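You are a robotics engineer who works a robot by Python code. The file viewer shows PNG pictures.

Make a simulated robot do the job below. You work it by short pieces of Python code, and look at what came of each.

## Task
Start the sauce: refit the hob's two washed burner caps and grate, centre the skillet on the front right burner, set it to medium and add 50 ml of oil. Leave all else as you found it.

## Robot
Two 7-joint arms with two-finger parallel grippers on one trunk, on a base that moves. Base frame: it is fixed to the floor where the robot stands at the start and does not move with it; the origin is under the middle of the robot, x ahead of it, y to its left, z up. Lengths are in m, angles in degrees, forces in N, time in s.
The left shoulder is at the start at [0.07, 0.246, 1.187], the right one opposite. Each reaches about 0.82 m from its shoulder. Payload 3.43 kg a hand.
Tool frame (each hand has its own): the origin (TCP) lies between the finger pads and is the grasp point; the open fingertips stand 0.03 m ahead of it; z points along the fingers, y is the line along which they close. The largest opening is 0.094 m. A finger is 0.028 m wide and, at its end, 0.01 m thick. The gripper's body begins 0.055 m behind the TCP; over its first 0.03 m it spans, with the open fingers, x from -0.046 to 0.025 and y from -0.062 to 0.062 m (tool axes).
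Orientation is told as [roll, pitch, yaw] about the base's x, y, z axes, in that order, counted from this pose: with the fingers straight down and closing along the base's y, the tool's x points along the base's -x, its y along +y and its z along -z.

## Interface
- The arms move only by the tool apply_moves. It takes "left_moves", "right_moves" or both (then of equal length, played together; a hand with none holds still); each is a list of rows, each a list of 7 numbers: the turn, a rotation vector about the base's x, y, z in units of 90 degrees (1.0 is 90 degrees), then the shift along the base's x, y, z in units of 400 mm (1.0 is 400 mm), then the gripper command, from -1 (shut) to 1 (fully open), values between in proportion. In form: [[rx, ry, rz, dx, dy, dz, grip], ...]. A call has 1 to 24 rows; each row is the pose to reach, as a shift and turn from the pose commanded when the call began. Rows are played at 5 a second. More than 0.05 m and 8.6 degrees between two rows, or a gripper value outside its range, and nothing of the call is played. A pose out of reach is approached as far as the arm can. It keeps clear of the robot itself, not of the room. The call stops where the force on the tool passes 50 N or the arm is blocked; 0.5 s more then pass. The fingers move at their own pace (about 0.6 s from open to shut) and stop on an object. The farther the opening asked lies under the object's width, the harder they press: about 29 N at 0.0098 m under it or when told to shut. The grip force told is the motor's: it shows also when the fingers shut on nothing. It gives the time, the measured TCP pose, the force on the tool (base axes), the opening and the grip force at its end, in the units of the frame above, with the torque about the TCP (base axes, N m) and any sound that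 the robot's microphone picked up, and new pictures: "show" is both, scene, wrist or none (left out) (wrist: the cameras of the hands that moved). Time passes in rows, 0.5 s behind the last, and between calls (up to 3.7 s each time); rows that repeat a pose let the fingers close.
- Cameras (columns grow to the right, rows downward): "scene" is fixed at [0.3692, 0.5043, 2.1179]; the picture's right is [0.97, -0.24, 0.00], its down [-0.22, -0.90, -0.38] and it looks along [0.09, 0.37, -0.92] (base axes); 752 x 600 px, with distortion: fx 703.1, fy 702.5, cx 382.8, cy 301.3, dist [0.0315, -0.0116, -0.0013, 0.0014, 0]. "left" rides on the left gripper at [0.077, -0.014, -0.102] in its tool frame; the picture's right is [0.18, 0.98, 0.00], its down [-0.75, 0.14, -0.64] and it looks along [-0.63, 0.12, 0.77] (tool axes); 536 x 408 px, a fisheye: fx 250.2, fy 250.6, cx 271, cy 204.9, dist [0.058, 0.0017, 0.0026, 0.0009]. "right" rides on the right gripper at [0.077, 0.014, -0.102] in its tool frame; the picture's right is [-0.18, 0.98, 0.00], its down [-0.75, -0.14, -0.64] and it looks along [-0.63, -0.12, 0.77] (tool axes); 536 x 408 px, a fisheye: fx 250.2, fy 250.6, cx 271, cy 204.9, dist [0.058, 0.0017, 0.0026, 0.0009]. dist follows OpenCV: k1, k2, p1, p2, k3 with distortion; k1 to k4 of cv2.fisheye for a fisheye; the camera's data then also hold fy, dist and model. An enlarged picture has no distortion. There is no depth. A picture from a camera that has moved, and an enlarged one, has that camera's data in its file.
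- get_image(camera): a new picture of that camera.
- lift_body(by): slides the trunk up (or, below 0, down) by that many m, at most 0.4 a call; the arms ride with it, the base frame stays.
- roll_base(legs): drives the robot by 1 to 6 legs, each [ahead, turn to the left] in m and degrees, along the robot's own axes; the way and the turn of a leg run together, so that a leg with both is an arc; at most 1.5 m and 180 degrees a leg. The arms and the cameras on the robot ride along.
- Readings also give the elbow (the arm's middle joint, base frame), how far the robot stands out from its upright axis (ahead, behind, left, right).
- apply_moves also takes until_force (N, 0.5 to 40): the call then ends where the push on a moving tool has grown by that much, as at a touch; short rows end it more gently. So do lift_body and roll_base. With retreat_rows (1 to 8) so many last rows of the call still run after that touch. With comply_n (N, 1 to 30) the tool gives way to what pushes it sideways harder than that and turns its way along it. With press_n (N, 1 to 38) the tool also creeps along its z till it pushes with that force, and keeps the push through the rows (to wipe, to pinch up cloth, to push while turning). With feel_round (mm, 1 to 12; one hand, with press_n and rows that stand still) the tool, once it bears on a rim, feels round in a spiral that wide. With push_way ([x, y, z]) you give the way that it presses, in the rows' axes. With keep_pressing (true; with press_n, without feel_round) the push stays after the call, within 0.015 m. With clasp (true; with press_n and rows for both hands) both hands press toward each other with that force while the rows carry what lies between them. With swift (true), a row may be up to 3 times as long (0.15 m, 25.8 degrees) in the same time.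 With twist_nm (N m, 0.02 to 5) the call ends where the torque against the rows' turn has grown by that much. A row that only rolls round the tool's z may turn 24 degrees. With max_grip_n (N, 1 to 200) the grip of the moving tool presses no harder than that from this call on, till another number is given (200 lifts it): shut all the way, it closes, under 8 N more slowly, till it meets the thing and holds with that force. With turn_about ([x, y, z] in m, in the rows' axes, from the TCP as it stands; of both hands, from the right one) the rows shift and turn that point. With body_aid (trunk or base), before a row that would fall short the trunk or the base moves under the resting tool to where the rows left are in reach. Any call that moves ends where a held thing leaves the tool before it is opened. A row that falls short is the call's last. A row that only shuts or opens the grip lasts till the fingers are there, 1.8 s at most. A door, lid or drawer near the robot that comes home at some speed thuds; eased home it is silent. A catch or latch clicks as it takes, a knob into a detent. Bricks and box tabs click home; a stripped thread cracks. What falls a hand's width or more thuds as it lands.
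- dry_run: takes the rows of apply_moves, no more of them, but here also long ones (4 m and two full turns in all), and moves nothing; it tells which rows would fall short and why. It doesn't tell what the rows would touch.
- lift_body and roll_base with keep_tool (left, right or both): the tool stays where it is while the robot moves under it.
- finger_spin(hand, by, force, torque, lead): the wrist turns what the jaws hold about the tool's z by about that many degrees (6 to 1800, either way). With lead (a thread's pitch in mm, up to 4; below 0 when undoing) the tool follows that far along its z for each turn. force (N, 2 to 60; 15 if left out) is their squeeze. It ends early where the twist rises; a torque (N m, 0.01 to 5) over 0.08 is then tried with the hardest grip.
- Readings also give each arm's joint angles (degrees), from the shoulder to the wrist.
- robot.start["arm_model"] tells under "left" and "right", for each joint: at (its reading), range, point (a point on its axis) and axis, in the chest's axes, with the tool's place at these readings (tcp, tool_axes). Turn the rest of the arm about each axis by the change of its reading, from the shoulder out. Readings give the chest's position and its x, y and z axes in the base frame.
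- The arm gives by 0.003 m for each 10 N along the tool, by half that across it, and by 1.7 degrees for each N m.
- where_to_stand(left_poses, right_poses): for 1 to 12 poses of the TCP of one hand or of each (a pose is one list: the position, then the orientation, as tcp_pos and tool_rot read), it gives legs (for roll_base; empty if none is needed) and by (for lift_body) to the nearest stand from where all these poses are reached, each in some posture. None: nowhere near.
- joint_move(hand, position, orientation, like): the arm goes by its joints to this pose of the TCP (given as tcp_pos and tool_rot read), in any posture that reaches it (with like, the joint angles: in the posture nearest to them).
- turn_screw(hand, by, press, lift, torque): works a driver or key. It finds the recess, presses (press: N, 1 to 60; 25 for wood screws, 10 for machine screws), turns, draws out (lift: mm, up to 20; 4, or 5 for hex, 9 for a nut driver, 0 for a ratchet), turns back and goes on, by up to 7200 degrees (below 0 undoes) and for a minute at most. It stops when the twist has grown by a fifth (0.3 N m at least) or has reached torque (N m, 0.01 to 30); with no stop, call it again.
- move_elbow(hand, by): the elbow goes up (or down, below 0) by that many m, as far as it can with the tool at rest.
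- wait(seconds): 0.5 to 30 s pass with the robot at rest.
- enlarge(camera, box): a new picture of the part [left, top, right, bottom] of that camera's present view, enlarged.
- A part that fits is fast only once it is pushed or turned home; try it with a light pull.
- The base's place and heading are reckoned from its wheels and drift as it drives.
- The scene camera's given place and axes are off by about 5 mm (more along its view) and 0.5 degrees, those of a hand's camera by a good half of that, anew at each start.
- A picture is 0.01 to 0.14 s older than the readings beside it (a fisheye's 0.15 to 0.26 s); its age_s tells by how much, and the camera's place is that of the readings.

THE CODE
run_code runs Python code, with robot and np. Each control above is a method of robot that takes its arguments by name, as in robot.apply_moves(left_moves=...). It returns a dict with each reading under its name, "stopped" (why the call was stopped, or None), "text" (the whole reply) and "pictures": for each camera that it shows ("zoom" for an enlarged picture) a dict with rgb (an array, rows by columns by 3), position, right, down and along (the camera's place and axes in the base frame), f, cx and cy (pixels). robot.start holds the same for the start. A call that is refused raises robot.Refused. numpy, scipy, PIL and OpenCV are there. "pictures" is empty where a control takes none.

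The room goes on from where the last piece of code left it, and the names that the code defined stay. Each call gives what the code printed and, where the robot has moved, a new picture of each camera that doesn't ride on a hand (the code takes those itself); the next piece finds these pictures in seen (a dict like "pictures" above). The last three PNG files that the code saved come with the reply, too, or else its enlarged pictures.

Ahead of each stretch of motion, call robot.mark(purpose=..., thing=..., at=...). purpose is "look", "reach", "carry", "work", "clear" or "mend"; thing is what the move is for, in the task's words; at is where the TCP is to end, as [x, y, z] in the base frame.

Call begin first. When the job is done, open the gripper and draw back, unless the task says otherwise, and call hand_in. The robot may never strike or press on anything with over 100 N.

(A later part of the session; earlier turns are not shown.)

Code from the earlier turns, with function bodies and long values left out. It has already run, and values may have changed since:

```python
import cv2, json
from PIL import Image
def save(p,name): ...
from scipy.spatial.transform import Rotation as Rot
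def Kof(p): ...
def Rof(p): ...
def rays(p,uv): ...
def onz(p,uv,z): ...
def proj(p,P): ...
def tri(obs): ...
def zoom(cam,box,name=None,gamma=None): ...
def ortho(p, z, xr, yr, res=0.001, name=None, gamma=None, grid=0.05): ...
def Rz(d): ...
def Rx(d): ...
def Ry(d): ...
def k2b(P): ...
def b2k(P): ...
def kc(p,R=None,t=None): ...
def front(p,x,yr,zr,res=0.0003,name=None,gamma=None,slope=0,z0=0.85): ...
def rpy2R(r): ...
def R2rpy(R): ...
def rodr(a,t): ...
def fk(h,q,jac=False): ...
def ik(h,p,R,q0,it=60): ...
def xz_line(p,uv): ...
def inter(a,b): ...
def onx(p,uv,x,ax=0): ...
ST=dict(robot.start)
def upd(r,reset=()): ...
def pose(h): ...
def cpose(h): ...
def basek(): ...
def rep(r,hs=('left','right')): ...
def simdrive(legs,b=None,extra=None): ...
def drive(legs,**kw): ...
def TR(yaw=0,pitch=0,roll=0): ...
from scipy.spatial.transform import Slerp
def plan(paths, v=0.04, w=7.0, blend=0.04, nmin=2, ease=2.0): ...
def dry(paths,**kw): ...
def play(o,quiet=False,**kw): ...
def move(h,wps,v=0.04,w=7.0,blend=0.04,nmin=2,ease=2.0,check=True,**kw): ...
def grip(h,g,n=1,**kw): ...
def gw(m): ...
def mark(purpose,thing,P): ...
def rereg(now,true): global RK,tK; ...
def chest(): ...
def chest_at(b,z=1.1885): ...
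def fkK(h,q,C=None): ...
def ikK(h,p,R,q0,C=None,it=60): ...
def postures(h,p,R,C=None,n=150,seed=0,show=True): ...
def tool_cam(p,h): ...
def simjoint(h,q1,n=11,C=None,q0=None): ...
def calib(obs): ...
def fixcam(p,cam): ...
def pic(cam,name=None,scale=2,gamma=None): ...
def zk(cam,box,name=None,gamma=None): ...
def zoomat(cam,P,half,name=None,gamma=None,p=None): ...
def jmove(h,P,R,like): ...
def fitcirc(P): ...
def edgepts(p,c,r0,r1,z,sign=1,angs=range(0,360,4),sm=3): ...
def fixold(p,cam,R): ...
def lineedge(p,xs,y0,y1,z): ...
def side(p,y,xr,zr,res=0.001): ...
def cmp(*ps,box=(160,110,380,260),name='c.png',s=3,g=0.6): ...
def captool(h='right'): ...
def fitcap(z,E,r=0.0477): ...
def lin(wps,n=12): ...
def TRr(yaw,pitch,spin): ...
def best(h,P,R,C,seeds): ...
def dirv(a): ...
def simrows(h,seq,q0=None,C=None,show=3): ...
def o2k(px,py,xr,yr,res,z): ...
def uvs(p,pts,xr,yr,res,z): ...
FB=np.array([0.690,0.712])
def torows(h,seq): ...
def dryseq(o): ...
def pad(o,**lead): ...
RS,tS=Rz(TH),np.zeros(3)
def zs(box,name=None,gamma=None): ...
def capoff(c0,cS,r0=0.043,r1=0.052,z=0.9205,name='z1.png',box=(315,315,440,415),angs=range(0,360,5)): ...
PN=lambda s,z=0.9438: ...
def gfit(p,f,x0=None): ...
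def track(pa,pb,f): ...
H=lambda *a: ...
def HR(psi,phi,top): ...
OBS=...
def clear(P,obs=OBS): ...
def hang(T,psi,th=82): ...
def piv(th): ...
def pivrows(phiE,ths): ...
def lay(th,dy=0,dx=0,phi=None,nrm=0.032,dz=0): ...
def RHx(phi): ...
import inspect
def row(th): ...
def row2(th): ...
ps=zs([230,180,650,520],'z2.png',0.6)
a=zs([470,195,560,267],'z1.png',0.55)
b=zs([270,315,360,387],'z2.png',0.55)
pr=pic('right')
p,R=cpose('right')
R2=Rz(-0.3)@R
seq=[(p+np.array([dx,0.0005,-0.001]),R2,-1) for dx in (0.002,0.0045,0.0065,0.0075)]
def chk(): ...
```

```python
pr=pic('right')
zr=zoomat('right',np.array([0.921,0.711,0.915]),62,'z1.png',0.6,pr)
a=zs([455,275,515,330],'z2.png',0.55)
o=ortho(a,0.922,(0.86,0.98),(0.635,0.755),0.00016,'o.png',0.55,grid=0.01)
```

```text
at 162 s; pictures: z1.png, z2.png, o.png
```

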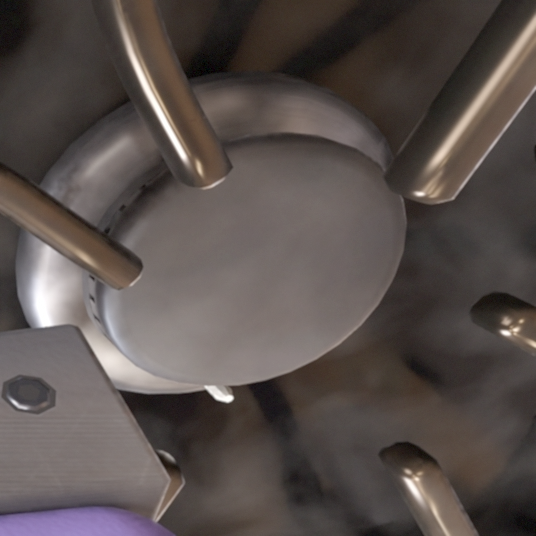

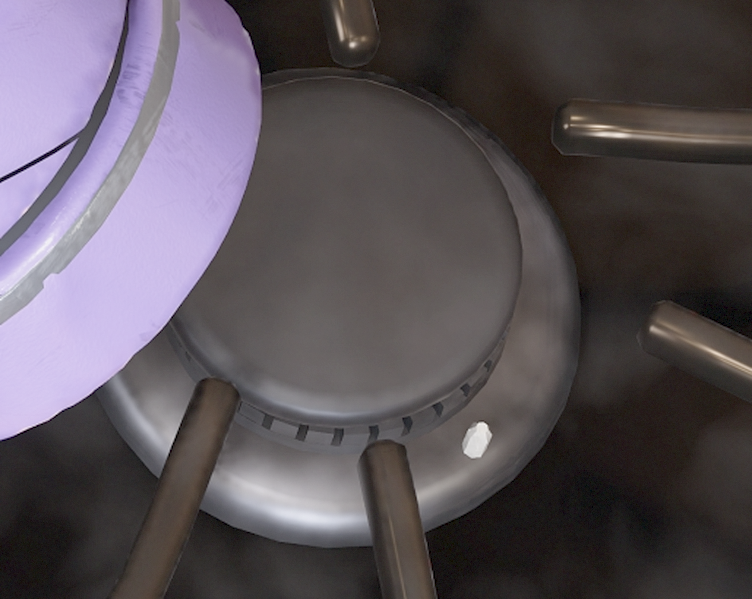

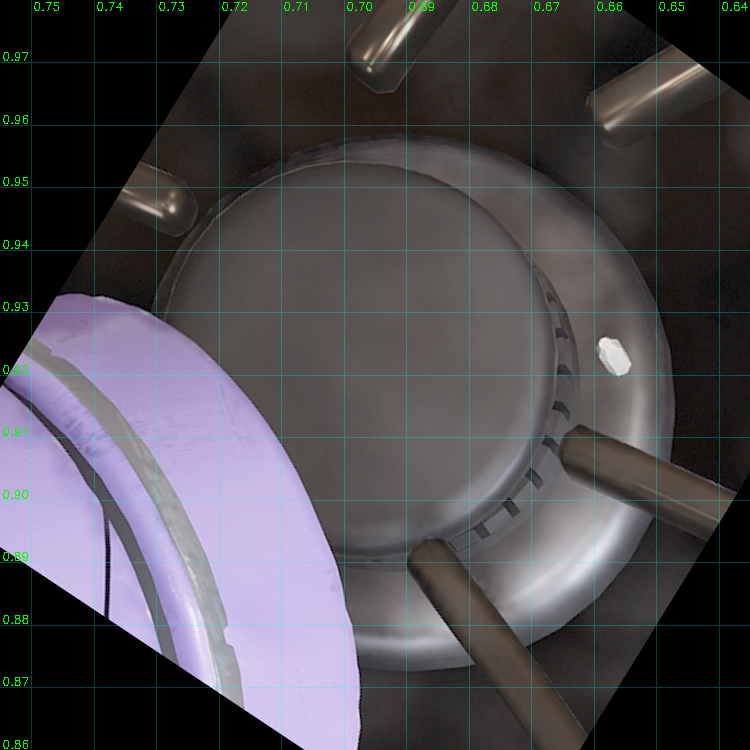

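```python
a1=zs([140,220,270,345],'z1.png',0.75)
a2=zs([235,85,335,165],'z2.png',0.75)
a3=zs([590,310,710,410],'z3.png',0.75)
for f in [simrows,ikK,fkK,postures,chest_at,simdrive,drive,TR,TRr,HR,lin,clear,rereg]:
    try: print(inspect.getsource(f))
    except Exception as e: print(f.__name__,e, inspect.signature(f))
print(OBS)
print({k:v for k,v in ST.items() if k!='text'})
```

```text
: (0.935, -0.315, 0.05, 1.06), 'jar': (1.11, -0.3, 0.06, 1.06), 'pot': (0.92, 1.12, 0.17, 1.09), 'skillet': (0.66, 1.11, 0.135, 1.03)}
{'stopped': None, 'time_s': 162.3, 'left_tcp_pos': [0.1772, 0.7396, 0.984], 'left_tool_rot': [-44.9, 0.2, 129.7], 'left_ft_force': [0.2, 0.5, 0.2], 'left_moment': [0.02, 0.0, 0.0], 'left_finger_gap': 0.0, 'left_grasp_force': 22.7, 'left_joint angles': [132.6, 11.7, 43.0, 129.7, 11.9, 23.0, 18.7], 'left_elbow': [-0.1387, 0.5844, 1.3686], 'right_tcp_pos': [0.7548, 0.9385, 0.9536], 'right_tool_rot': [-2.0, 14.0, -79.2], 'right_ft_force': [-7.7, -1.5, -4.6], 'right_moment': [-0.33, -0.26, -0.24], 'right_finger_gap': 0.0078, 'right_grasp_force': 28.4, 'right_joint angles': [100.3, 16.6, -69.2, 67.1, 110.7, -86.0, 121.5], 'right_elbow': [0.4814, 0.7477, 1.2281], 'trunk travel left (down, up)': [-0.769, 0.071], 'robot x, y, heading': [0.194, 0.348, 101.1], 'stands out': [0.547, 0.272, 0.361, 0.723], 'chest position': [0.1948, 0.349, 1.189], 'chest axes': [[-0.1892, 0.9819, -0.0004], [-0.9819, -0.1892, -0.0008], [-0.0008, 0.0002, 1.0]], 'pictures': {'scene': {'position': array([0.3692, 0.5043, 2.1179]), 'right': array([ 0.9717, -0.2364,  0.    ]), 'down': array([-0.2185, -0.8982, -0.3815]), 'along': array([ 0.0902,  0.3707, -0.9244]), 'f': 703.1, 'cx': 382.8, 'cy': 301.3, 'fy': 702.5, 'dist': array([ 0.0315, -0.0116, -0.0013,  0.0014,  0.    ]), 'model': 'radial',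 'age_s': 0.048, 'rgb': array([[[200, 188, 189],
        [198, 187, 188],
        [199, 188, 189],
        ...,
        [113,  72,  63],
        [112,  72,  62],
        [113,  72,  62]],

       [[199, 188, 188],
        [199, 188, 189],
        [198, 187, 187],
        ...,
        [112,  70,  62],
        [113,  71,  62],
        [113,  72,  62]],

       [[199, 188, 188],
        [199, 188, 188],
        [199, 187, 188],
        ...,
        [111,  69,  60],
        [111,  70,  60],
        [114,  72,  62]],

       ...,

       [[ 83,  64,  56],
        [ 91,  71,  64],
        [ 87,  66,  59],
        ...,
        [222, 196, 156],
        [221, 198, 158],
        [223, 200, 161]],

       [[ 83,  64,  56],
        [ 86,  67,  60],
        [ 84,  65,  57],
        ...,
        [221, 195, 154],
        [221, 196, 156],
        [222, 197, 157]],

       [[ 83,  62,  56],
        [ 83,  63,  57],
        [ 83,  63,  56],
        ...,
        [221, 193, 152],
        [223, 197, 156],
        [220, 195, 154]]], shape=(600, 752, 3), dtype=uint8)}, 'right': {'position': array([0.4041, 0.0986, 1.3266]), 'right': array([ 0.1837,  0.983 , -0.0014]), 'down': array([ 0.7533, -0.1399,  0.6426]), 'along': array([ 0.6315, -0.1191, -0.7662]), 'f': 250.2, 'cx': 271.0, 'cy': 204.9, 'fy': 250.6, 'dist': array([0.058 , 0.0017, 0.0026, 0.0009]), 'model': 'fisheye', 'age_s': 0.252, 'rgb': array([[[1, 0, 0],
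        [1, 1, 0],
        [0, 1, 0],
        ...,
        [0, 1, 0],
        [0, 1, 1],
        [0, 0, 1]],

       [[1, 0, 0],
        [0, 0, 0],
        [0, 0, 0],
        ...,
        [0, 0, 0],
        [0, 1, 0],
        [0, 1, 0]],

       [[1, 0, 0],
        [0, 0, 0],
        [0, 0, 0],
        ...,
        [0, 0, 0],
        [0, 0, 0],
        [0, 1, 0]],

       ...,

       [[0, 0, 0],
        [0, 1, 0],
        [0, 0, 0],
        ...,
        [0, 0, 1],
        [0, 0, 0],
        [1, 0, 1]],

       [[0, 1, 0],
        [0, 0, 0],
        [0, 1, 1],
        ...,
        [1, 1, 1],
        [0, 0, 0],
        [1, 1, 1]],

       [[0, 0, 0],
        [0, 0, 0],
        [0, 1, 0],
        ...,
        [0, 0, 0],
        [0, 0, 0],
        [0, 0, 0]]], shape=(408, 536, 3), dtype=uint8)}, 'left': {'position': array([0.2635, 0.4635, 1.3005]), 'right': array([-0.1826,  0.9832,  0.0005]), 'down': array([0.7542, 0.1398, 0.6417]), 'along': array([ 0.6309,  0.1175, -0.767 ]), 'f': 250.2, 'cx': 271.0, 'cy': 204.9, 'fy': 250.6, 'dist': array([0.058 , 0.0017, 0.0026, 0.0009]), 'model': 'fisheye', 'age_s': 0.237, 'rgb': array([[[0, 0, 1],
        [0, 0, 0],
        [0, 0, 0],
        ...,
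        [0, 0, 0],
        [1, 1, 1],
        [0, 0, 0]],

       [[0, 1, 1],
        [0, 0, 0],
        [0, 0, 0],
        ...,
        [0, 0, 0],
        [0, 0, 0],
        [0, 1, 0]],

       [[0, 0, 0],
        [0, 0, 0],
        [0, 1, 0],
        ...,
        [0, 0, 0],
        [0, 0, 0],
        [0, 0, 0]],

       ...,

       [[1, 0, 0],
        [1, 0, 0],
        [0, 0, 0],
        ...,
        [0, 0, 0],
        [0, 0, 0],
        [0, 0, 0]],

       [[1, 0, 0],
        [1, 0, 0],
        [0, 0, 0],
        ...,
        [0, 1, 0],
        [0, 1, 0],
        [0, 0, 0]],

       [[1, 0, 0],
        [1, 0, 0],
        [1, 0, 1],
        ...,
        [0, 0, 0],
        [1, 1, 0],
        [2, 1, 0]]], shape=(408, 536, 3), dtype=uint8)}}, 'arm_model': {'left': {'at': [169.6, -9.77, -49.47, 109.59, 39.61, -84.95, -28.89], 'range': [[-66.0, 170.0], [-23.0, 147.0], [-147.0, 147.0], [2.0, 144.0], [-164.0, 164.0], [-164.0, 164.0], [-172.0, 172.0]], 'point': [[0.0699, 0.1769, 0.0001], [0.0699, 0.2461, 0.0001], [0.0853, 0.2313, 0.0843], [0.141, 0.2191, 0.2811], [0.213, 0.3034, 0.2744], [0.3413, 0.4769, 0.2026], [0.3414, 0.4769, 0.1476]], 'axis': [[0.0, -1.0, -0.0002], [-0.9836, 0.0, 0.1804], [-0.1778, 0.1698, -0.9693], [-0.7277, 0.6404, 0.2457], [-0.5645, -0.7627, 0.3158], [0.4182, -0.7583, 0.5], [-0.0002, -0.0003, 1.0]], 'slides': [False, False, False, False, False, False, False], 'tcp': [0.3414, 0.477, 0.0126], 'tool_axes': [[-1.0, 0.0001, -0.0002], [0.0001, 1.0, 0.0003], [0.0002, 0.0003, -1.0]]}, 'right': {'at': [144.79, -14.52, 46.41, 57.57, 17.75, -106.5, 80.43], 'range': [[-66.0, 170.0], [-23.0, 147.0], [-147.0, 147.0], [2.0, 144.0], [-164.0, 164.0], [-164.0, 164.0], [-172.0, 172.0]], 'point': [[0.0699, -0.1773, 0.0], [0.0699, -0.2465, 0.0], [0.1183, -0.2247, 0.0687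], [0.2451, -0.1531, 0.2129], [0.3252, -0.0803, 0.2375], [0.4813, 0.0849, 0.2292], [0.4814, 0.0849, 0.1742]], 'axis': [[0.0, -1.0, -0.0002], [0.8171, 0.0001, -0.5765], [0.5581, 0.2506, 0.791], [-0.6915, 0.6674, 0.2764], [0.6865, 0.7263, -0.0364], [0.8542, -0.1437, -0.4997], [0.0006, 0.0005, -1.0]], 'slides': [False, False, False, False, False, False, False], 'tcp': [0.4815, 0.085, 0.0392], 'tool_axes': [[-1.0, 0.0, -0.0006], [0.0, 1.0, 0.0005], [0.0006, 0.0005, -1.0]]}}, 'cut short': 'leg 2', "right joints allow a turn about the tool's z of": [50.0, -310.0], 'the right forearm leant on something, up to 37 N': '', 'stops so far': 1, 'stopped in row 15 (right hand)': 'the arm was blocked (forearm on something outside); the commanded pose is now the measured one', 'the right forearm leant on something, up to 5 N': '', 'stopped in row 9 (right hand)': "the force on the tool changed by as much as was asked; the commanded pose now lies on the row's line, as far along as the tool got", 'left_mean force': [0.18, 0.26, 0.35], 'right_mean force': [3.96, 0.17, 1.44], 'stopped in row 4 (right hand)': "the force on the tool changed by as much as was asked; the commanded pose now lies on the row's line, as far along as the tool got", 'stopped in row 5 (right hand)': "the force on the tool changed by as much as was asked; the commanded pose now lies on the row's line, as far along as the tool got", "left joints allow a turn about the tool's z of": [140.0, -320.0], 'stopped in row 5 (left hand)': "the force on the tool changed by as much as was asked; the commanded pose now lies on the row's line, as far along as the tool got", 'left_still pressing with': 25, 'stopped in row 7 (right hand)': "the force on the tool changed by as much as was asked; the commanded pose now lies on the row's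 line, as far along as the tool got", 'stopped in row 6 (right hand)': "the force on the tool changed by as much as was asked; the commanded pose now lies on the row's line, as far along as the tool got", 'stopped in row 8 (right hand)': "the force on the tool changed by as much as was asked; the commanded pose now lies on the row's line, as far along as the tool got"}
at 162 s; pictures: z1.png, z2.png, z3.png
```

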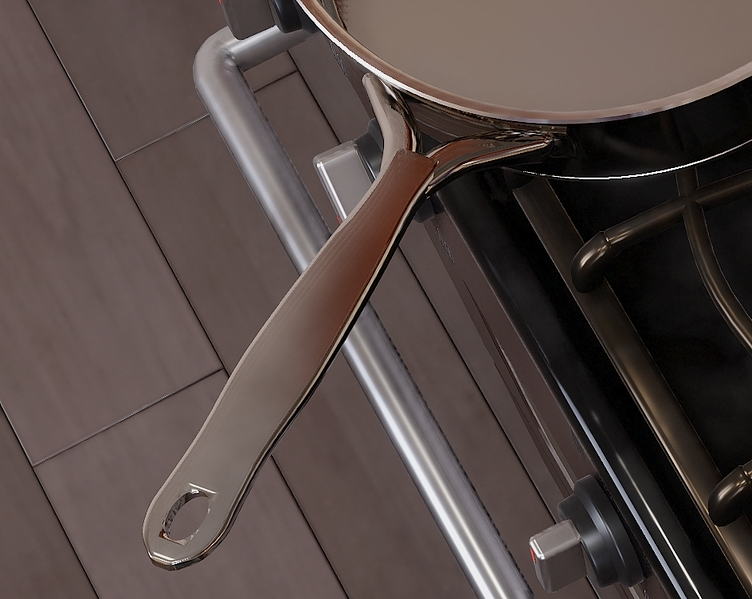

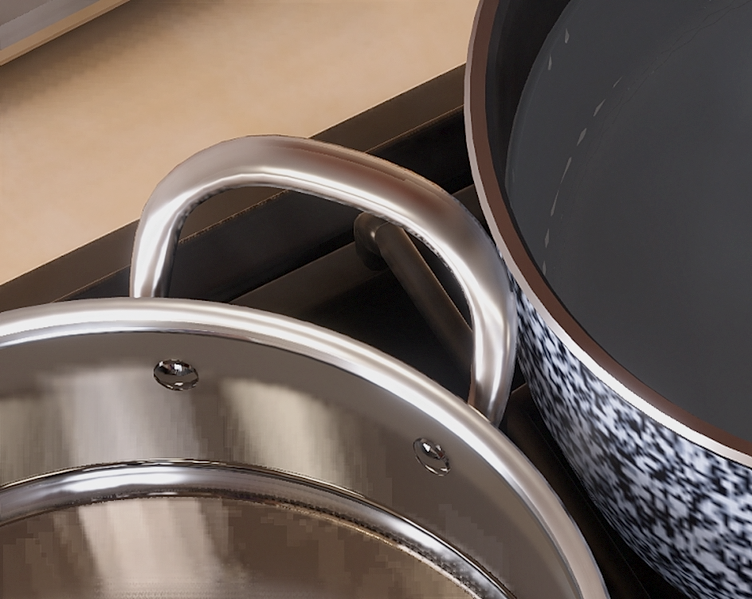

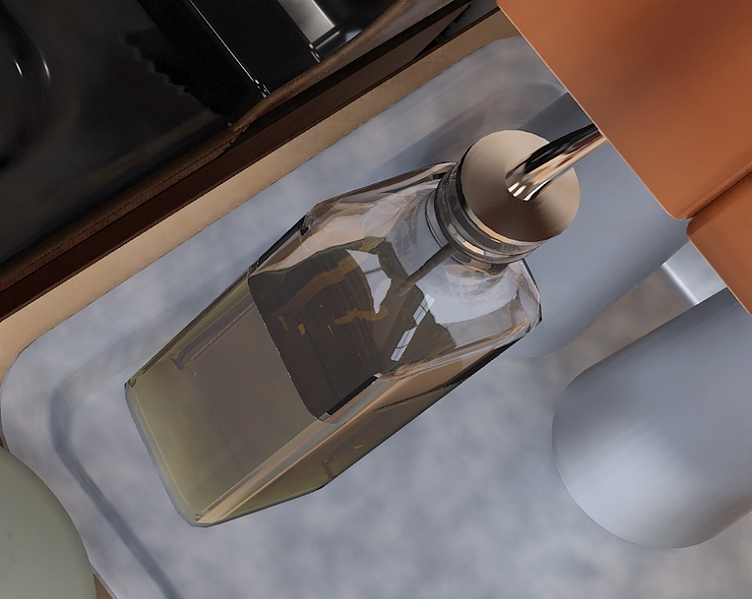

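```python
pl=pic('left','l.png',2,0.8); print(pl['position'],pl['along'])
zl=zoomat('left',np.array([0.58,1.03,1.01]),75,'zl.png',0.8,pl)
```

```text
[0.1841 0.5685 1.0586] [ 0.0944  0.7711 -0.6296]
at 162 s; pictures: l.png, zl.png
```

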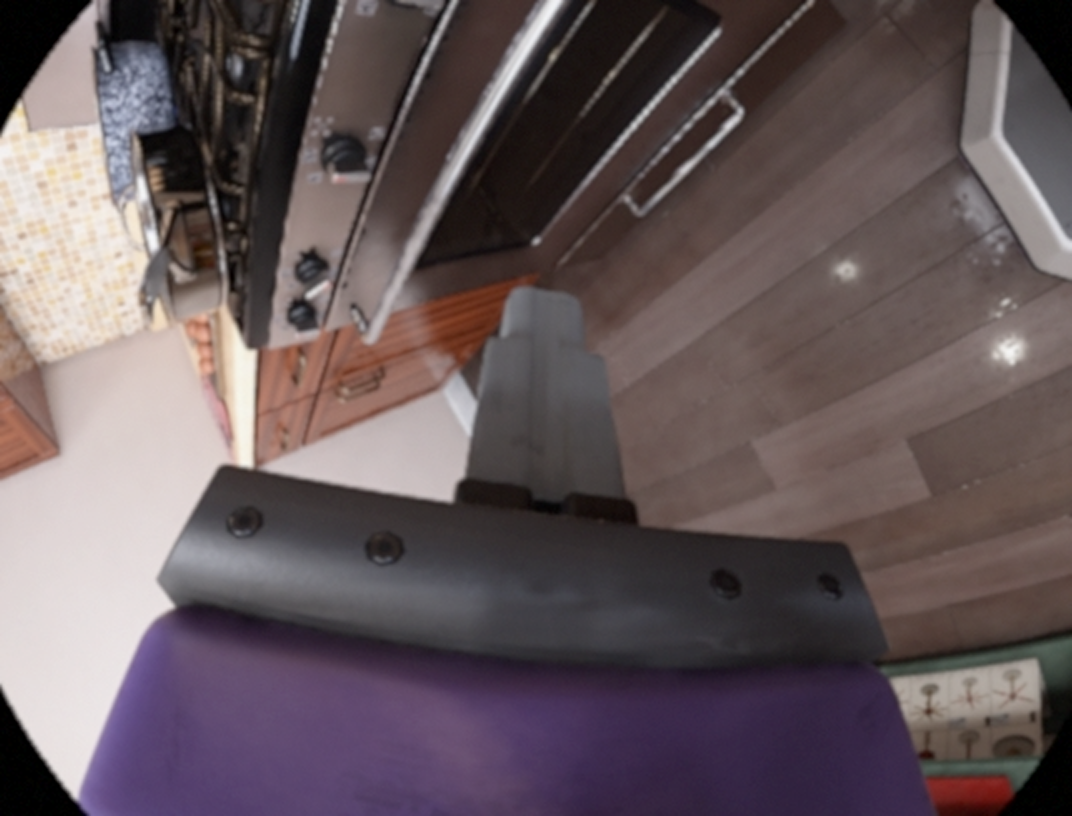

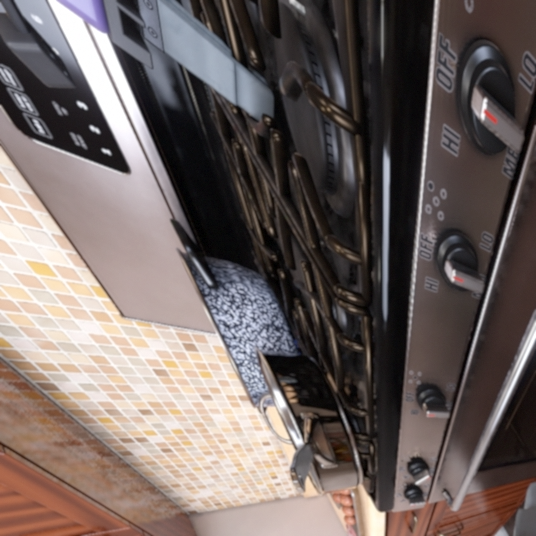

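```python
zl=zoomat('left',np.array([0.66,1.10,1.01]),48,None,0.8,pl)
# upright virtual view
def upright(p,C,half,res,name,gamma=None):
    d=np.array(C)-p['position']; d[2]=0; d/=np.linalg.norm(d); rt=np.array([d[1],-d[0],0])
    us=np.arange(-half[0],half[0],res); vs=np.arange(half[1],-half[1],-res); U,V=np.meshgrid(us,vs)
    P=np.array(C)+U.ravel()[:,None]*rt+V.ravel()[:,None]*np.array([0,0,1.])
    uv=proj(p,P).reshape(U.shape+(2,)).astype(np.float32)
    im=cv2.remap(np.asarray(p['rgb']).astype(np.uint8),uv[...,0],uv[...,1],cv2.INTER_CUBIC)
    if gamma: im=(255*(im/255.)**gamma).astype(np.uint8)
    Image.fromarray(im).save(name); return uv
uvm=upright(zl,[0.66,1.10,1.02],(0.2,0.11),0.0004,'u.png',0.8)
sk=zs([150,30,440,345],'sk.png',0.8)
o=ortho(sk,1.02,(0.38,1.08),(0.84,1.32),0.0007,'o.png',0.8)
```

```text
at 162 s; pictures: u.png, sk.png, o.png
```

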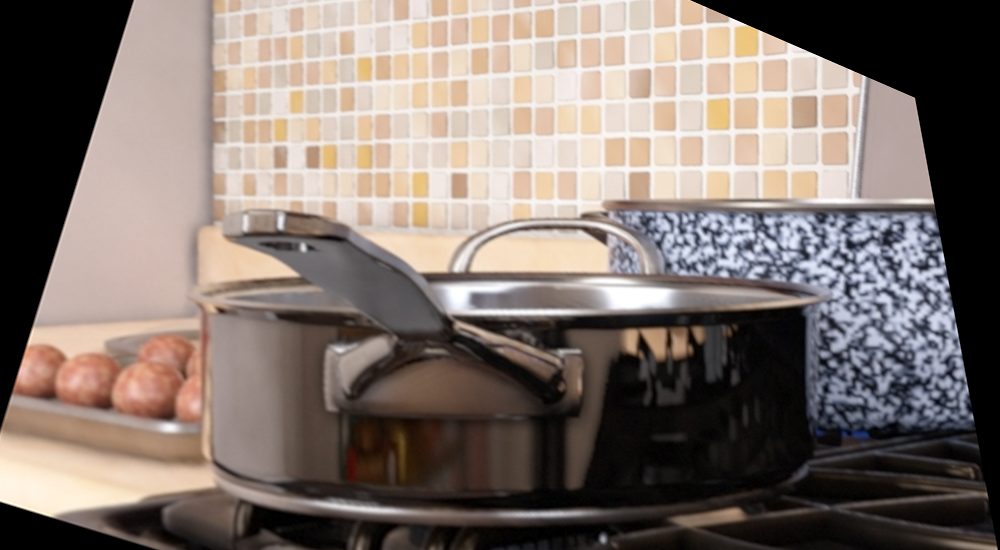

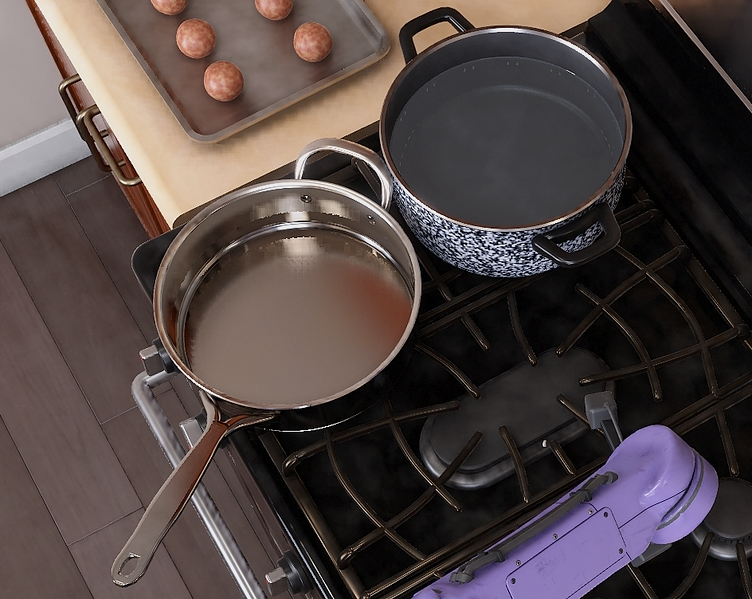

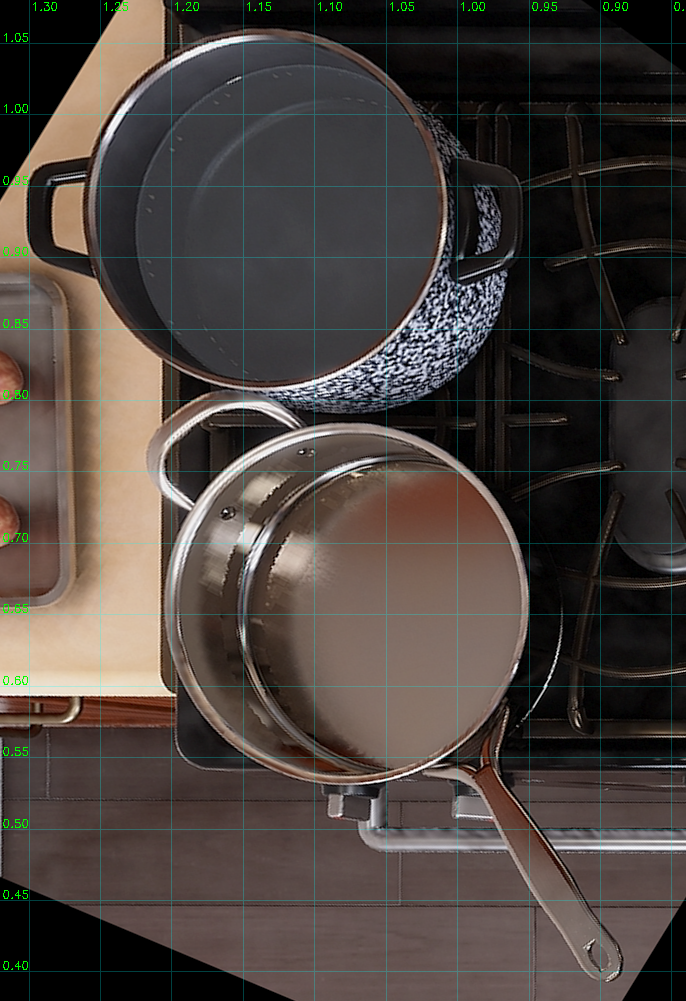

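```python
def U2(u,v): return uvm[v,u]
# triangulate (scene shifted into K)
skK=dict(sk); skK['position']=sk['position']+np.array([0.003,0.010,0])
for nm,a,b in [('loop top',(355,150),(557,222)),('handle end',(121,583),(262,215)),('root',(217,424),(425,325)),('pot rim front-left',(381,140),(604,205))]:
    print(nm,tri([(skK,a),(zl,U2(*b))]))
sc=kc(robot.get_image(camera='scene')['pictures']['scene'],RS,tS)
print('wall',onz(sc,[(0,176),(135,112)],0.0))
PC=np.array([0.661,1.088,0.0]); PA=36.5
def panT(c,a,dz=0,tl=25,rr=0.19):
    u=np.array([np.cos(np.radians(a)),np.sin(np.radians(a)),0]); v=np.array([-u[1],u[0],0]); c=np.array([c[0],c[1],dz])
    PR=c-rr*u+[0,0,1.030]; RR=TR(a)
    RL=Rz(a+5)@Ry(-tl)@TR(-90); PL=c+0.160*u+0.008*v+[0,0,1.035]-RL[:,2]*0.010
    return (PL,RL),(PR,RR)
print(panT(PC,PA)[0][1])
b0=basek()
def rel(P,R,b,b0=b0):
    # pose that, with the base at b0, equals (P,R) with the base at b
    M=Rz(b0[2]-b[2]); return M@(np.array(P)-[b[0],b[1],0])+[b0[0],b0[1],0],M@R
def viaR(p0,R0,p1,R1,tot,n=30):
    # turn about the vertical by tot, the remainder slerped
    Rr=Rz(-tot)@R1; sl=Slerp([0,1],Rot.from_matrix([R0,Rr]))
    return [(p0*(1-s)+p1*s,Rz(tot*s)@sl(s).as_matrix(),0) for s in np.linspace(0,1,n+1)[1:]]
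for b in [(0.19,0.93,0),(0.17,0.90,5)]:
    print('BASE',b); C=chest_at(b)
    L0,R0=panT(PC,PA); L1,R1=panT(FB,PA+40)
    pr_,Rr_=pose('right'); up=pr_+[0,-0.02,0.13]
    Pp,Rp=rel(R0[0]+[0,0,0.08],R0[1],b)
    s=lin([(pr_,Rr_),(up,Rr_)],5)+viaR(up,Rr_,Pp,Rp,214)
    o=simrows('right',s,show=7); q=o[-1][0]
    o=simrows('right',lin([(R0[0]+[0,0,0.08],R0[1]),R0,R1],12),q,C,show=4)
    pl_,Rl_=pose('left'); Pp,Rp=rel(L0[0]-L0[1][:,2]*0.10,L0[1],b)
    o=simrows('left',lin([(pl_,Rl_),(Pp,Rp)],20),show=5); q=o[-1][0]
    o=simrows('left',lin([(L0[0]-L0[1][:,2]*0.10,L0[1]),L0,L1],12),q,C,show=4)
```

```text
loop top (array([0.7852, 1.1899, 1.0356]), [0.006, 0.006])
handle end (array([0.403 , 0.8869, 1.0501]), [0.0019, 0.0019])
root (array([0.54  , 0.9997, 1.0123]), [0.0011, 0.0011])
pot rim front-left (array([0.8103, 1.1819, 1.0435]), [0.0067, 0.0067])
wall [[0.0728 2.2126 0.    ]
 [0.5847 2.2199 0.    ]]
[[-0.6626  0.6788  0.3165]
 [ 0.749   0.6005  0.28  ]
 [-0.      0.4226 -0.9063]]
BASE (0.19, 0.93, 0)
0 [0.804 0.746 0.98 ] q [103.  16. -71.  68. 110. -88. 123.] elbow [0.497 0.612 1.243] wrist [0.811 0.701 1.164] e 0.000
7 [0.733 0.717 1.086] q [ 117.    2.  -77.   85.  105. -103.  107.] elbow [0.43  0.606 1.315] wrist [0.754 0.68  1.272] e 0.000
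14 [0.568 0.684 1.092] q [147. -15. -50. 111.  69. -82.  66.] elbow [0.337 0.519 1.417] wrist [0.599 0.679 1.28 ] e 0.000
21 [0.403 0.652 1.099] q [163. -15. -16. 118.  47. -72.  49.] elbow [0.323 0.455 1.45 ] wrist [0.439 0.709 1.263] e 0.047
28 [0.238 0.62  1.105] q [157.  26.  46. 126. -16. -75.  88.] elbow [0.5   0.469 1.43 ] wrist [0.238 0.629 1.294] e 0.000
34 [0.096 0.592 1.11 ] q [144.   8.  68. 112. -19. -78.  67.] elbow [0.404 0.527 1.416] wrist [0.096 0.592 1.3  ] e 0.000
0 [0.508 0.975 1.103] q [143.   8.  67. 113. -20. -77.  67.] elbow [0.443 0.669 1.414] wrist [0.508 0.975 1.293] e 0.000
4 [0.508 0.975 1.077] q [141.   7.  65. 114. -24. -72.  67.] elbow [0.451 0.676 1.408] wrist [0.508 0.975 1.267] e 0.000
8 [0.508 0.975 1.05 ] q [139.   5.  63. 115. -28. -68.  67.] elbow [0.46  0.684 1.4  ] wrist [0.508 0.975 1.24 ] e 0.000
12 [0.52  0.938 1.03 ] q [138.  11.  59. 120. -34. -66.  62.] elbow [0.466 0.655 1.392] wrist [0.52  0.938 1.22 ] e 0.000
16 [0.566 0.788 1.03 ] q [139.  40.  47. 129. -43. -76.  37.] elbow [0.428 0.513 1.354] wrist [0.565 0.788 1.22 ] e 0.000
20 [0.611 0.639 1.03 ] q [144.  66.  37. 122. -47. -93.   6.] elbow [0.359 0.427 1.283] wrist [0.611 0.639 1.22 ] e 0.000
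23 [0.646 0.527 1.03 ] q [ 143.   75.   36.  108.  -48. -102.  -19.] elbow [0.333 0.408 1.246] wrist [0.646 0.527 1.22 ] e 0.000
0 [0.185 0.671 0.992] q [138.  11.  40. 129.  15.  15.  18.] elbow [-0.138  0.554  1.387] wrist [0.073 0.611 1.133] e 0.000
5 [0.113 0.714 1.029] q [155.   3.  27. 122.  18. -19.  18.] elbow [-0.106  0.49   1.441] wrist [0.037 0.673 1.199] e 0.000
10 [0.041 0.756 1.067] q [160.  -1.  19. 112.  10. -41.  14.] elbow [-0.09   0.471  1.451] wrist [0.011 0.722 1.251] e 0.000
15 [-0.031  0.799  1.105] q [160.  -3.  13. 104.  -1. -53.   3.] elbow [-0.082  0.47   1.451] wrist [-0.012  0.756  1.289] e 0.000
19 [-0.089  0.833  1.135] q [160.  -3.   8. 100. -12. -54.  -9.] elbow [-0.082  0.473  1.449] wrist [-0.036  0.773  1.307] e 0.000
0 [0.753 1.161 1.127] q [158.  -3.   8.  99. -13. -53.  -9.] elbow [0.394 1.155 1.446] wrist [0.692 1.108 1.299] e 0.000
4 [0.763 1.17  1.097] q [154.  -4.   7.  98. -15. -49.  -9.] elbow [0.413 1.154 1.435] wrist [0.703 1.117 1.269] e 0.000
8 [0.774 1.18  1.067] q [149.  -4.   5.  97. -18. -45. -10.] elbow [0.433 1.155 1.422] wrist [0.714 1.127 1.239] e 0.000
12 [0.776 1.16  1.044] q [146.  -8.   5.  95. -16. -44.  -5.] elbow [0.446 1.133 1.408] wrist [0.719 1.103 1.216] e 0.000
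16 [0.756 1.053 1.044] q [143. -15.  17.  87. -13. -62.  26.] elbow [0.449 1.092 1.393] wrist [0.713 0.985 1.216] e 0.000
20 [0.735 0.946 1.044] q [130. -15.  37.  70. -18. -90.  62.] elbow [0.486 1.084 1.347] wrist [0.709 0.87  1.216] e 0.000
23 [0.719 0.865 1.044] q [  94.  -15.   90.   49.  -43. -146.  110.] elbow [0.531 1.072 1.206] wrist [0.707 0.786 1.216] e 0.001
BASE (0.17, 0.9, 5)
0 [0.804 0.746 0.98 ] q [103.  16. -71.  68. 110. -88. 123.] elbow [0.497 0.612 1.243] wrist [0.811 0.701 1.164] e 0.000
7 [0.733 0.719 1.086] q [ 117.    2.  -77.   85.  105. -102.  108.] elbow [0.43  0.606 1.314] wrist [0.754 0.683 1.272] e 0.000
14 [0.568 0.693 1.092] q [145. -15. -50. 110.  70. -83.  69.] elbow [0.338 0.524 1.414] wrist [0.598 0.687 1.28 ] e 0.000
21 [0.403 0.667 1.099] q [163. -15. -15. 117.  47. -73.  53.] elbow [0.323 0.456 1.45 ] wrist [0.434 0.715 1.268] e 0.037
28 [0.237 0.64  1.105] q [158.  23.  43. 122. -13. -74.  87.] elbow [0.484 0.47  1.435] wrist [0.238 0.649 1.294] e 0.000
34 [0.096 0.618 1.11 ] q [144.   7.  64. 108. -17. -77.  66.] elbow [0.396 0.526 1.418] wrist [0.096 0.618 1.3  ] e 0.000
0 [0.508 0.975 1.103] q [144.   7.  63. 109. -17. -76.  66.] elbow [0.443 0.669 1.416] wrist [0.508 0.975 1.293] e 0.000
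4 [0.508 0.975 1.077] q [142.   5.  62. 110. -21. -72.  66.] elbow [0.45  0.677 1.409] wrist [0.508 0.975 1.267] e 0.000
8 [0.508 0.975 1.05 ] q [140.   4.  60. 111. -25. -67.  66.] elbow [0.458 0.685 1.402] wrist [0.508 0.975 1.24 ] e 0.000
12 [0.52  0.938 1.03 ] q [139.   9.  56. 117. -31. -64.  61.] elbow [0.465 0.657 1.396] wrist [0.52  0.938 1.22 ] e 0.000
16 [0.566 0.788 1.03 ] q [142.  38.  43. 128. -41. -73.  38.] elbow [0.44  0.513 1.364] wrist [0.565 0.788 1.22 ] e 0.000
20 [0.611 0.639 1.03 ] q [149.  65.  30. 123. -47. -91.   9.] elbow [0.374 0.412 1.291] wrist [0.611 0.639 1.22 ] e 0.000
23 [0.646 0.527 1.03 ] q [ 153.   78.   27.  110.  -48. -104.  -14.] elbow [0.342 0.386 1.24 ] wrist [0.646 0.527 1.22 ] e 0.000
0 [0.186 0.673 0.992] q [138.  11.  40. 129.  15.  15.  18.] elbow [-0.138  0.555  1.387] wrist [0.074 0.614 1.133] e 0.000
5 [0.119 0.726 1.029] q [153.   3.  27. 119.  17. -20.  18.] elbow [-0.104  0.498  1.436] wrist [0.042 0.685 1.198] e 0.000
10 [0.052 0.778 1.067] q [156.  -1.  20. 107.   9. -43.  13.] elbow [-0.087  0.488  1.441] wrist [0.021 0.743 1.251] e 0.000
15 [-0.014  0.831  1.105] q [154.  -3.  14.  96.  -1. -55.   1.] elbow [-0.081  0.495  1.437] wrist [0.001 0.785 1.288] e 0.000
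19 [-0.068  0.873  1.135] q [152.  -3.  11.  89. -12. -57. -12.] elbow [-0.082  0.504  1.432] wrist [-0.02   0.809  1.307] e 0.000
0 [0.753 1.161 1.127] q [151.  -3.  11.  89. -13. -56. -12.] elbow [0.384 1.144 1.428] wrist [0.692 1.108 1.299] e 0.000
4 [0.763 1.17  1.097] q [147.  -3.   9.  88. -15. -52. -13.] elbow [0.402 1.146 1.415] wrist [0.703 1.117 1.269] e 0.000
8 [0.774 1.18  1.067] q [142.  -3.   8.  86. -17. -49. -13.] elbow [0.419 1.148 1.399] wrist [0.714 1.127 1.239] e 0.000
12 [0.776 1.16  1.044] q [139.  -7.   7.  84. -15. -48.  -8.] elbow [0.431 1.128 1.386] wrist [0.719 1.103 1.216] e 0.000
16 [0.756 1.053 1.044] q [137. -15.  19.  78. -15. -65.  23.] elbow [0.434 1.086 1.373] wrist [0.713 0.985 1.216] e 0.000
20 [0.735 0.946 1.044] q [123. -15.  42.  62. -24. -95.  60.] elbow [0.468 1.079 1.32 ] wrist [0.709 0.87  1.216] e 0.000
23 [0.719 0.865 1.044] q [  97.  -15.   85.   46.  -48. -134.   97.] elbow [0.497 1.072 1.218] wrist [0.709 0.812 1.219] e 0.026
at 162 s; pictures: none, as the robot has not moved
```

```python
def dryk(paths):
    r=robot.dry_run(**{h+'_moves':torows(h,[(p,R,0) for p,R in s]) for h,s in paths.items()}); print(r['text'])
KN=np.array([0.51,0.60,0.838])
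for b in [(0.18,0.84,2),(0.18,0.77,12)]:
    print('BASE',b); C=chest_at(b)
    L0,R0=panT(PC,PA); L1,R1=panT(FB,PA+40)
    pr_,Rr_=pose('right'); up=pr_+[0,-0.02,0.13]
    Pp,Rp=rel(R0[0]+[0,0,0.08],R0[1],b)
    s=lin([(pr_,Rr_),(up,Rr_)],5)+viaR(up,Rr_,Pp,Rp,214-b[2])
    o=simrows('right',s,show=0); q=o[-1][0]
    o=simrows('right',lin([(R0[0]+[0,0,0.08],R0[1]),R0,R1],12),q,C,show=11); qR=o[-1][0]
    pl_,Rl_=pose('left'); PpL,RpL=rel(L0[0]-L0[1][:,2]*0.10,L0[1],b)
    o=simrows('left',lin([(pl_,Rl_),(PpL,RpL)],20),show=0); q=o[-1][0]
    o=simrows('left',lin([(L0[0]-L0[1][:,2]*0.10,L0[1]),L0,L1],12),q,C,show=11)
    sr=[x[:2] for x in s[4::5]]; sl=[x[:2] for x in lin([(pl_,Rl_),(PpL,RpL)],len(sr))]
    for t in np.linspace(0,1,6):
        L,R=panT(PC[:2]*(1-t)+np.array(FB[:2])*t,PA+40*t,0.0); sl.append(rel(*L,b)); sr.append(rel(*R,b))
    dryk({'right':sr,'left':sl})
```

```text
BASE (0.18, 0.84, 2)
0 [0.508 0.975 1.103] q [139.  -6.  69.  95. -16. -81.  70.] elbow [0.451 0.661 1.397] wrist [0.508 0.975 1.293] e 0.000
11 [0.508 0.975 1.03 ] q [134. -10.  64.  98. -25. -69.  69.] elbow [0.468 0.679 1.373] wrist [0.508 0.975 1.22 ] e 0.000
22 [0.634 0.565 1.03 ] q [138.  63.  41. 117. -46. -93.  -0.] elbow [0.383 0.351 1.284] wrist [0.634 0.565 1.22 ] e 0.000
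23 [0.646 0.527 1.03 ] q [138.  67.  41. 113. -47. -96.  -8.] elbow [0.371 0.34  1.27 ] wrist [0.646 0.527 1.22 ] e 0.000
0 [0.753 1.161 1.127] q [155.   5.   3.  95. -18. -52. -17.] elbow [0.387 1.118 1.439] wrist [0.692 1.108 1.299] e 0.000
11 [0.782 1.187 1.044] q [142.   6.   1.  90. -24. -42. -18.] elbow [0.44  1.125 1.399] wrist [0.721 1.134 1.216] e 0.000
22 [0.724 0.892 1.044] q [131. -15.  34.  71. -15. -89.  63.] elbow [0.468 1.005 1.352] wrist [0.708 0.814 1.216] e 0.000
23 [0.719 0.865 1.044] q [126. -15.  40.  66. -16. -98.  73.] elbow [0.479 1.003 1.333] wrist [0.707 0.786 1.216] e 0.000
right hand would fall short: row 4, 5, 6, 7, 8, 9, 10, 11 (row 4: the arm would meet the robot's body; short by 0.02 m and 5.0 degrees; another posture of the arm reaches the last pose; with body_aid the robot looks for a place from which the rows are in reach)
BASE (0.18, 0.77, 12)
0 [0.508 0.975 1.103] q [141. -10.  64.  88. -11. -80.  72.] elbow [0.468 0.658 1.397] wrist [0.508 0.975 1.293] e 0.000
11 [0.508 0.975 1.03 ] q [135. -14.  59.  91. -18. -69.  70.] elbow [0.48  0.678 1.373] wrist [0.508 0.975 1.22 ] e 0.000
22 [0.634 0.565 1.03 ] q [155.  66.  25. 126. -47. -90.  10.] elbow [0.432 0.307 1.296] wrist [0.634 0.565 1.22 ] e 0.000
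23 [0.646 0.527 1.03 ] q [159.  73.  21. 124. -48. -97.   4.] elbow [0.415 0.288 1.268] wrist [0.646 0.527 1.22 ] e 0.000
0 [0.753 1.161 1.127] q [145.   6.  10.  81. -18. -56. -24.] elbow [0.376 1.09  1.409] wrist [0.692 1.108 1.299] e 0.000
11 [0.782 1.187 1.044] q [132.   7.   8.  74. -22. -48. -26.] elbow [0.42  1.102 1.36 ] wrist [0.721 1.134 1.216] e 0.000
22 [0.724 0.892 1.044] q [127. -15.  39.  67. -22. -90.  58.] elbow [0.444 0.983 1.337] wrist [0.708 0.814 1.216] e 0.000
23 [0.719 0.865 1.044] q [122. -15.  46.  63. -24. -99.  68.] elbow [0.454 0.982 1.318] wrist [0.707 0.786 1.216] e 0.000
right hand would fall short: row 4, 5, 6, 7, 8, 9, 10, 11, 12 (row 4: the arm would meet the robot's body; short by 0.004 m and 1.0 degrees; another posture of the arm reaches the last pose; with body_aid the robot looks for a place from which the rows are in reach)
at 162 s; pictures: scene
```

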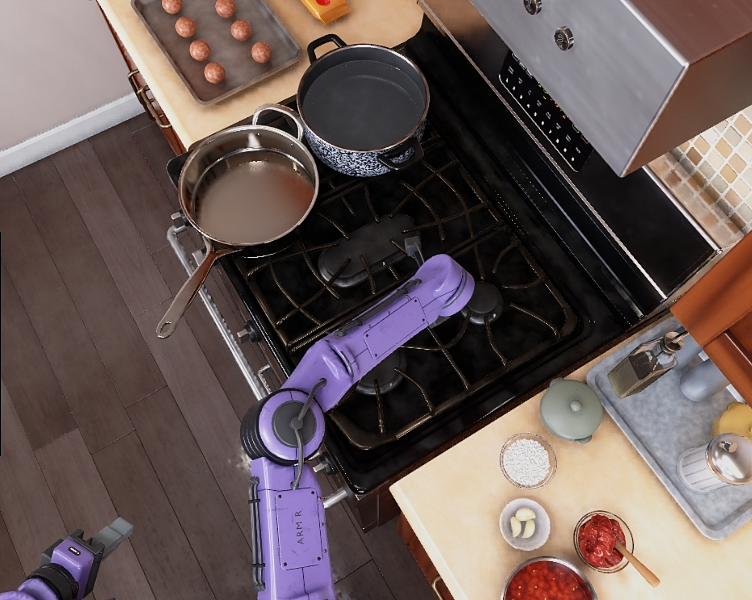

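```python
b=(0.18,0.82,6); C=chest_at(b)
L0,R0=panT(PC,PA); L1,R1=panT(FB,PA+40)
pr_,Rr_=pose('right'); up=pr_+[0,-0.025,0.10]
Pp,Rp=rel(R0[0]+[0,0,0.08],R0[1],b); print(Pp)
def curve(p0,p1,p2,n): return [(1-s)**2*p0+2*s*(1-s)*p1+s*s*p2 for s in np.linspace(0,1,n+1)[1:]]
def transit(ctrl,pw,n=16,tot=214-b[2]):
    P=curve(up,np.array(ctrl),Pp,n); Rr=Rz(-tot)@Rp; sl=Slerp([0,1],Rot.from_matrix([Rr_,Rr]))
    return [(up,Rr_)]+[(P[i],Rz(tot*((i+1)/n)**pw)@sl((i+1)/n).as_matrix()) for i in range(n)]
tail=[rel(*panT(PC[:2]*(1-t)+np.array(FB[:2])*t,PA+40*t,0.0)[1],b) for t in np.linspace(0,1,5)]
for ctrl in [(0.45,0.70,1.08),(0.5,0.95,1.08),(0.5,0.6,1.0),(0.5,0.85,1.25),(0.5,0.55,1.1)]:
    for pw in (1,0.6,1.6):
        print(ctrl,pw,end=': '); dryk({'right':transit(ctrl,pw)+tail})
```

```text
[0.0212 0.6164 1.11  ]
(0.45, 0.7, 1.08) 1: right hand would fall short: row 10, 11, 12, 13, 14, 15, 16, 17, 18, 19, 20, 21 (row 10: the arm would meet the robot's body; short by 0.013 m and 3.0 degrees; another posture of the arm reaches the last pose; with body_aid the robot looks for a place from which the rows are in reach)
(0.45, 0.7, 1.08) 0.6: right hand would fall short: row 10, 11, 12, 13, 14, 15, 16, 17, 18, 19, 20, 21 (row 10: the arm would meet the robot's body; short by 0.006 m and 1.0 degrees; another posture of the arm reaches the last pose; with body_aid the robot looks for a place from which the rows are in reach)
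(0.45, 0.7, 1.08) 1.6: right hand would fall short: row 10, 11, 12, 13, 14, 15, 16, 17, 18, 19, 20, 21 (row 10: the arm would meet the robot's body; short by 0.031 m and 9.0 degrees; another posture of the arm reaches the last pose; with body_aid the robot looks for a place from which the rows are in reach)
(0.5, 0.95, 1.08) 1: right hand would fall short: row 16, 17, 18, 19, 20, 21, 22 (row 16: the arm would meet the other arm; short by 0.03 m and 6.0 degrees; another posture of the arm reaches the last pose; with body_aid the robot looks for a place from which the rows are in reach)
(0.5, 0.95, 1.08) 0.6: right hand would fall short: row 16, 17, 18, 19, 20, 21 (row 16: the arm would meet the other arm; short by 0.033 m and 4.0 degrees; another posture of the arm reaches the last pose; with body_aid the robot looks for a place from which the rows are in reach)
(0.5, 0.95, 1.08) 1.6: right hand would fall short: row 16, 17, 18, 19, 20, 21, 22 (row 16: the arm would meet the other arm; short by 0.023 m and 7.0 degrees; another posture of the arm reaches the last pose; with body_aid the robot looks for a place from which the rows are in reach)
(0.5, 0.6, 1.0) 1: right hand would fall short: row 10, 11, 12, 13, 14, 15, 16, 17, 18, 19, 20, 21 (row 10: the arm would meet the robot's body; short by 0.019 m and 5.0 degrees; another posture of the arm reaches the last pose; with body_aid the robot looks for a place from which the rows are in reach)
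(0.5, 0.6, 1.0) 0.6: right hand would fall short: row 10, 11, 12, 13, 14, 15, 16, 17, 18, 19, 20, 21 (row 10: the arm would meet the robot's body; short by 0.016 m and 3.0 degrees; another posture of the arm reaches the last pose; with body_aid the robot looks for a place from which the rows are in reach)
(0.5, 0.6, 1.0) 1.6: right hand would fall short: row 10, 11, 12, 13, 14, 15, 16, 17, 18, 19, 20, 21 (row 10: the arm would meet the robot's body; short by 0.031 m and 9.0 degrees; another posture of the arm reaches the last pose; with body_aid the robot looks for a place from which the rows are in reach)
(0.5, 0.85, 1.25) 1: right hand would fall short: row 16, 17, 18, 19, 20 (row 16: the arm would meet the other arm; short by 0.042 m and 9.0 degrees; another posture of the arm reaches the last pose; with body_aid the robot looks for a place from which the rows are in reach)
(0.5, 0.85, 1.25) 0.6: right hand would fall short: row 16, 17, 18, 19, 20 (row 16: the arm would meet the other arm; short by 0.043 m and 5.0 degrees; another posture of the arm reaches the last pose; with body_aid the robot looks for a place from which the rows are in reach)
(0.5, 0.85, 1.25) 1.6: right hand would fall short: row 16, 17, 18, 19, 20, 21 (row 16: the arm would meet the other arm; short by 0.039 m and 12.0 degrees; another posture of the arm reaches the last pose; with body_aid the robot looks for a place from which the rows are in reach)
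(0.5, 0.55, 1.1) 1: right hand would fall short: row 9, 10, 11, 12, 13, 14, 15, 16, 17, 18, 19, 20, 21 (row 9: the arm would meet the robot's body; short by 0.049 m and 14.0 degrees; another posture of the arm reaches the last pose; with body_aid the robot looks for a place from which the rows are in reach)
(0.5, 0.55, 1.1) 0.6: right hand would fall short: row 9, 10, 11, 12, 13, 14, 15, 16, 17, 18, 19, 20, 21 (row 9: the arm would meet the robot's body; short by 0.034 m and 7.0 degrees; another posture of the arm reaches the last pose; with body_aid the robot looks for a place from which the rows are in reach)
(0.5, 0.55, 1.1) 1.6: right hand would fall short: row 9, 10, 11, 12, 13, 14, 15, 16, 17, 18, 19, 20, 21, 22 (row 9: the arm would meet the robot's body; short by 0.051 m and 14.0 degrees; another posture of the arm reaches the last pose; with body_aid the robot looks for a place from which the rows are in reach)
at 162 s; pictures: scene
```

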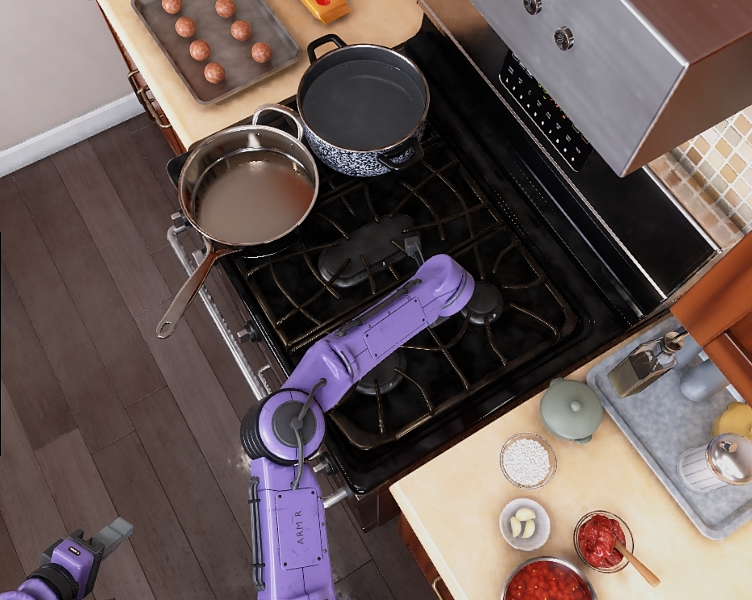

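```python
def test(b,DA=40,knob=True):
    global Pp,Rp
    L0,R0=panT(PC,PA)
    Pp,Rp=rel(R0[0]+[0,0,0.08],R0[1],b); PpL,RpL=rel(L0[0]-L0[1][:,2]*0.10,L0[1],b)
    sr=transit((0.5,0.95,1.15),1,n=6,tot=214-b[2]); sl=[x[:2] for x in lin([(pl_,Rl_),(PpL,RpL)],len(sr))]
    for t in np.linspace(0,1,4):
        L,R=panT(PC[:2]*(1-t)+np.array(FB[:2])*t,PA+DA*t,0.0); sl.append(rel(*L,b)); sr.append(rel(*R,b))
    print(b,'carry rows 8-11',end=': '); dryk({'right':sr,'left':sl})
    return sr,sl
for b in [(0.18,0.86,0),(0.18,0.82,6),(0.18,0.77,12),(0.18,0.72,20)]: test(b)
```

```text
(0.18, 0.86, 0) carry rows 8-11: every row is in reach
(0.18, 0.82, 6) carry rows 8-11: every row is in reach
(0.18, 0.77, 12) carry rows 8-11: every row is in reach
(0.18, 0.72, 20) carry rows 8-11: every row is in reach
at 162 s; pictures: scene
```

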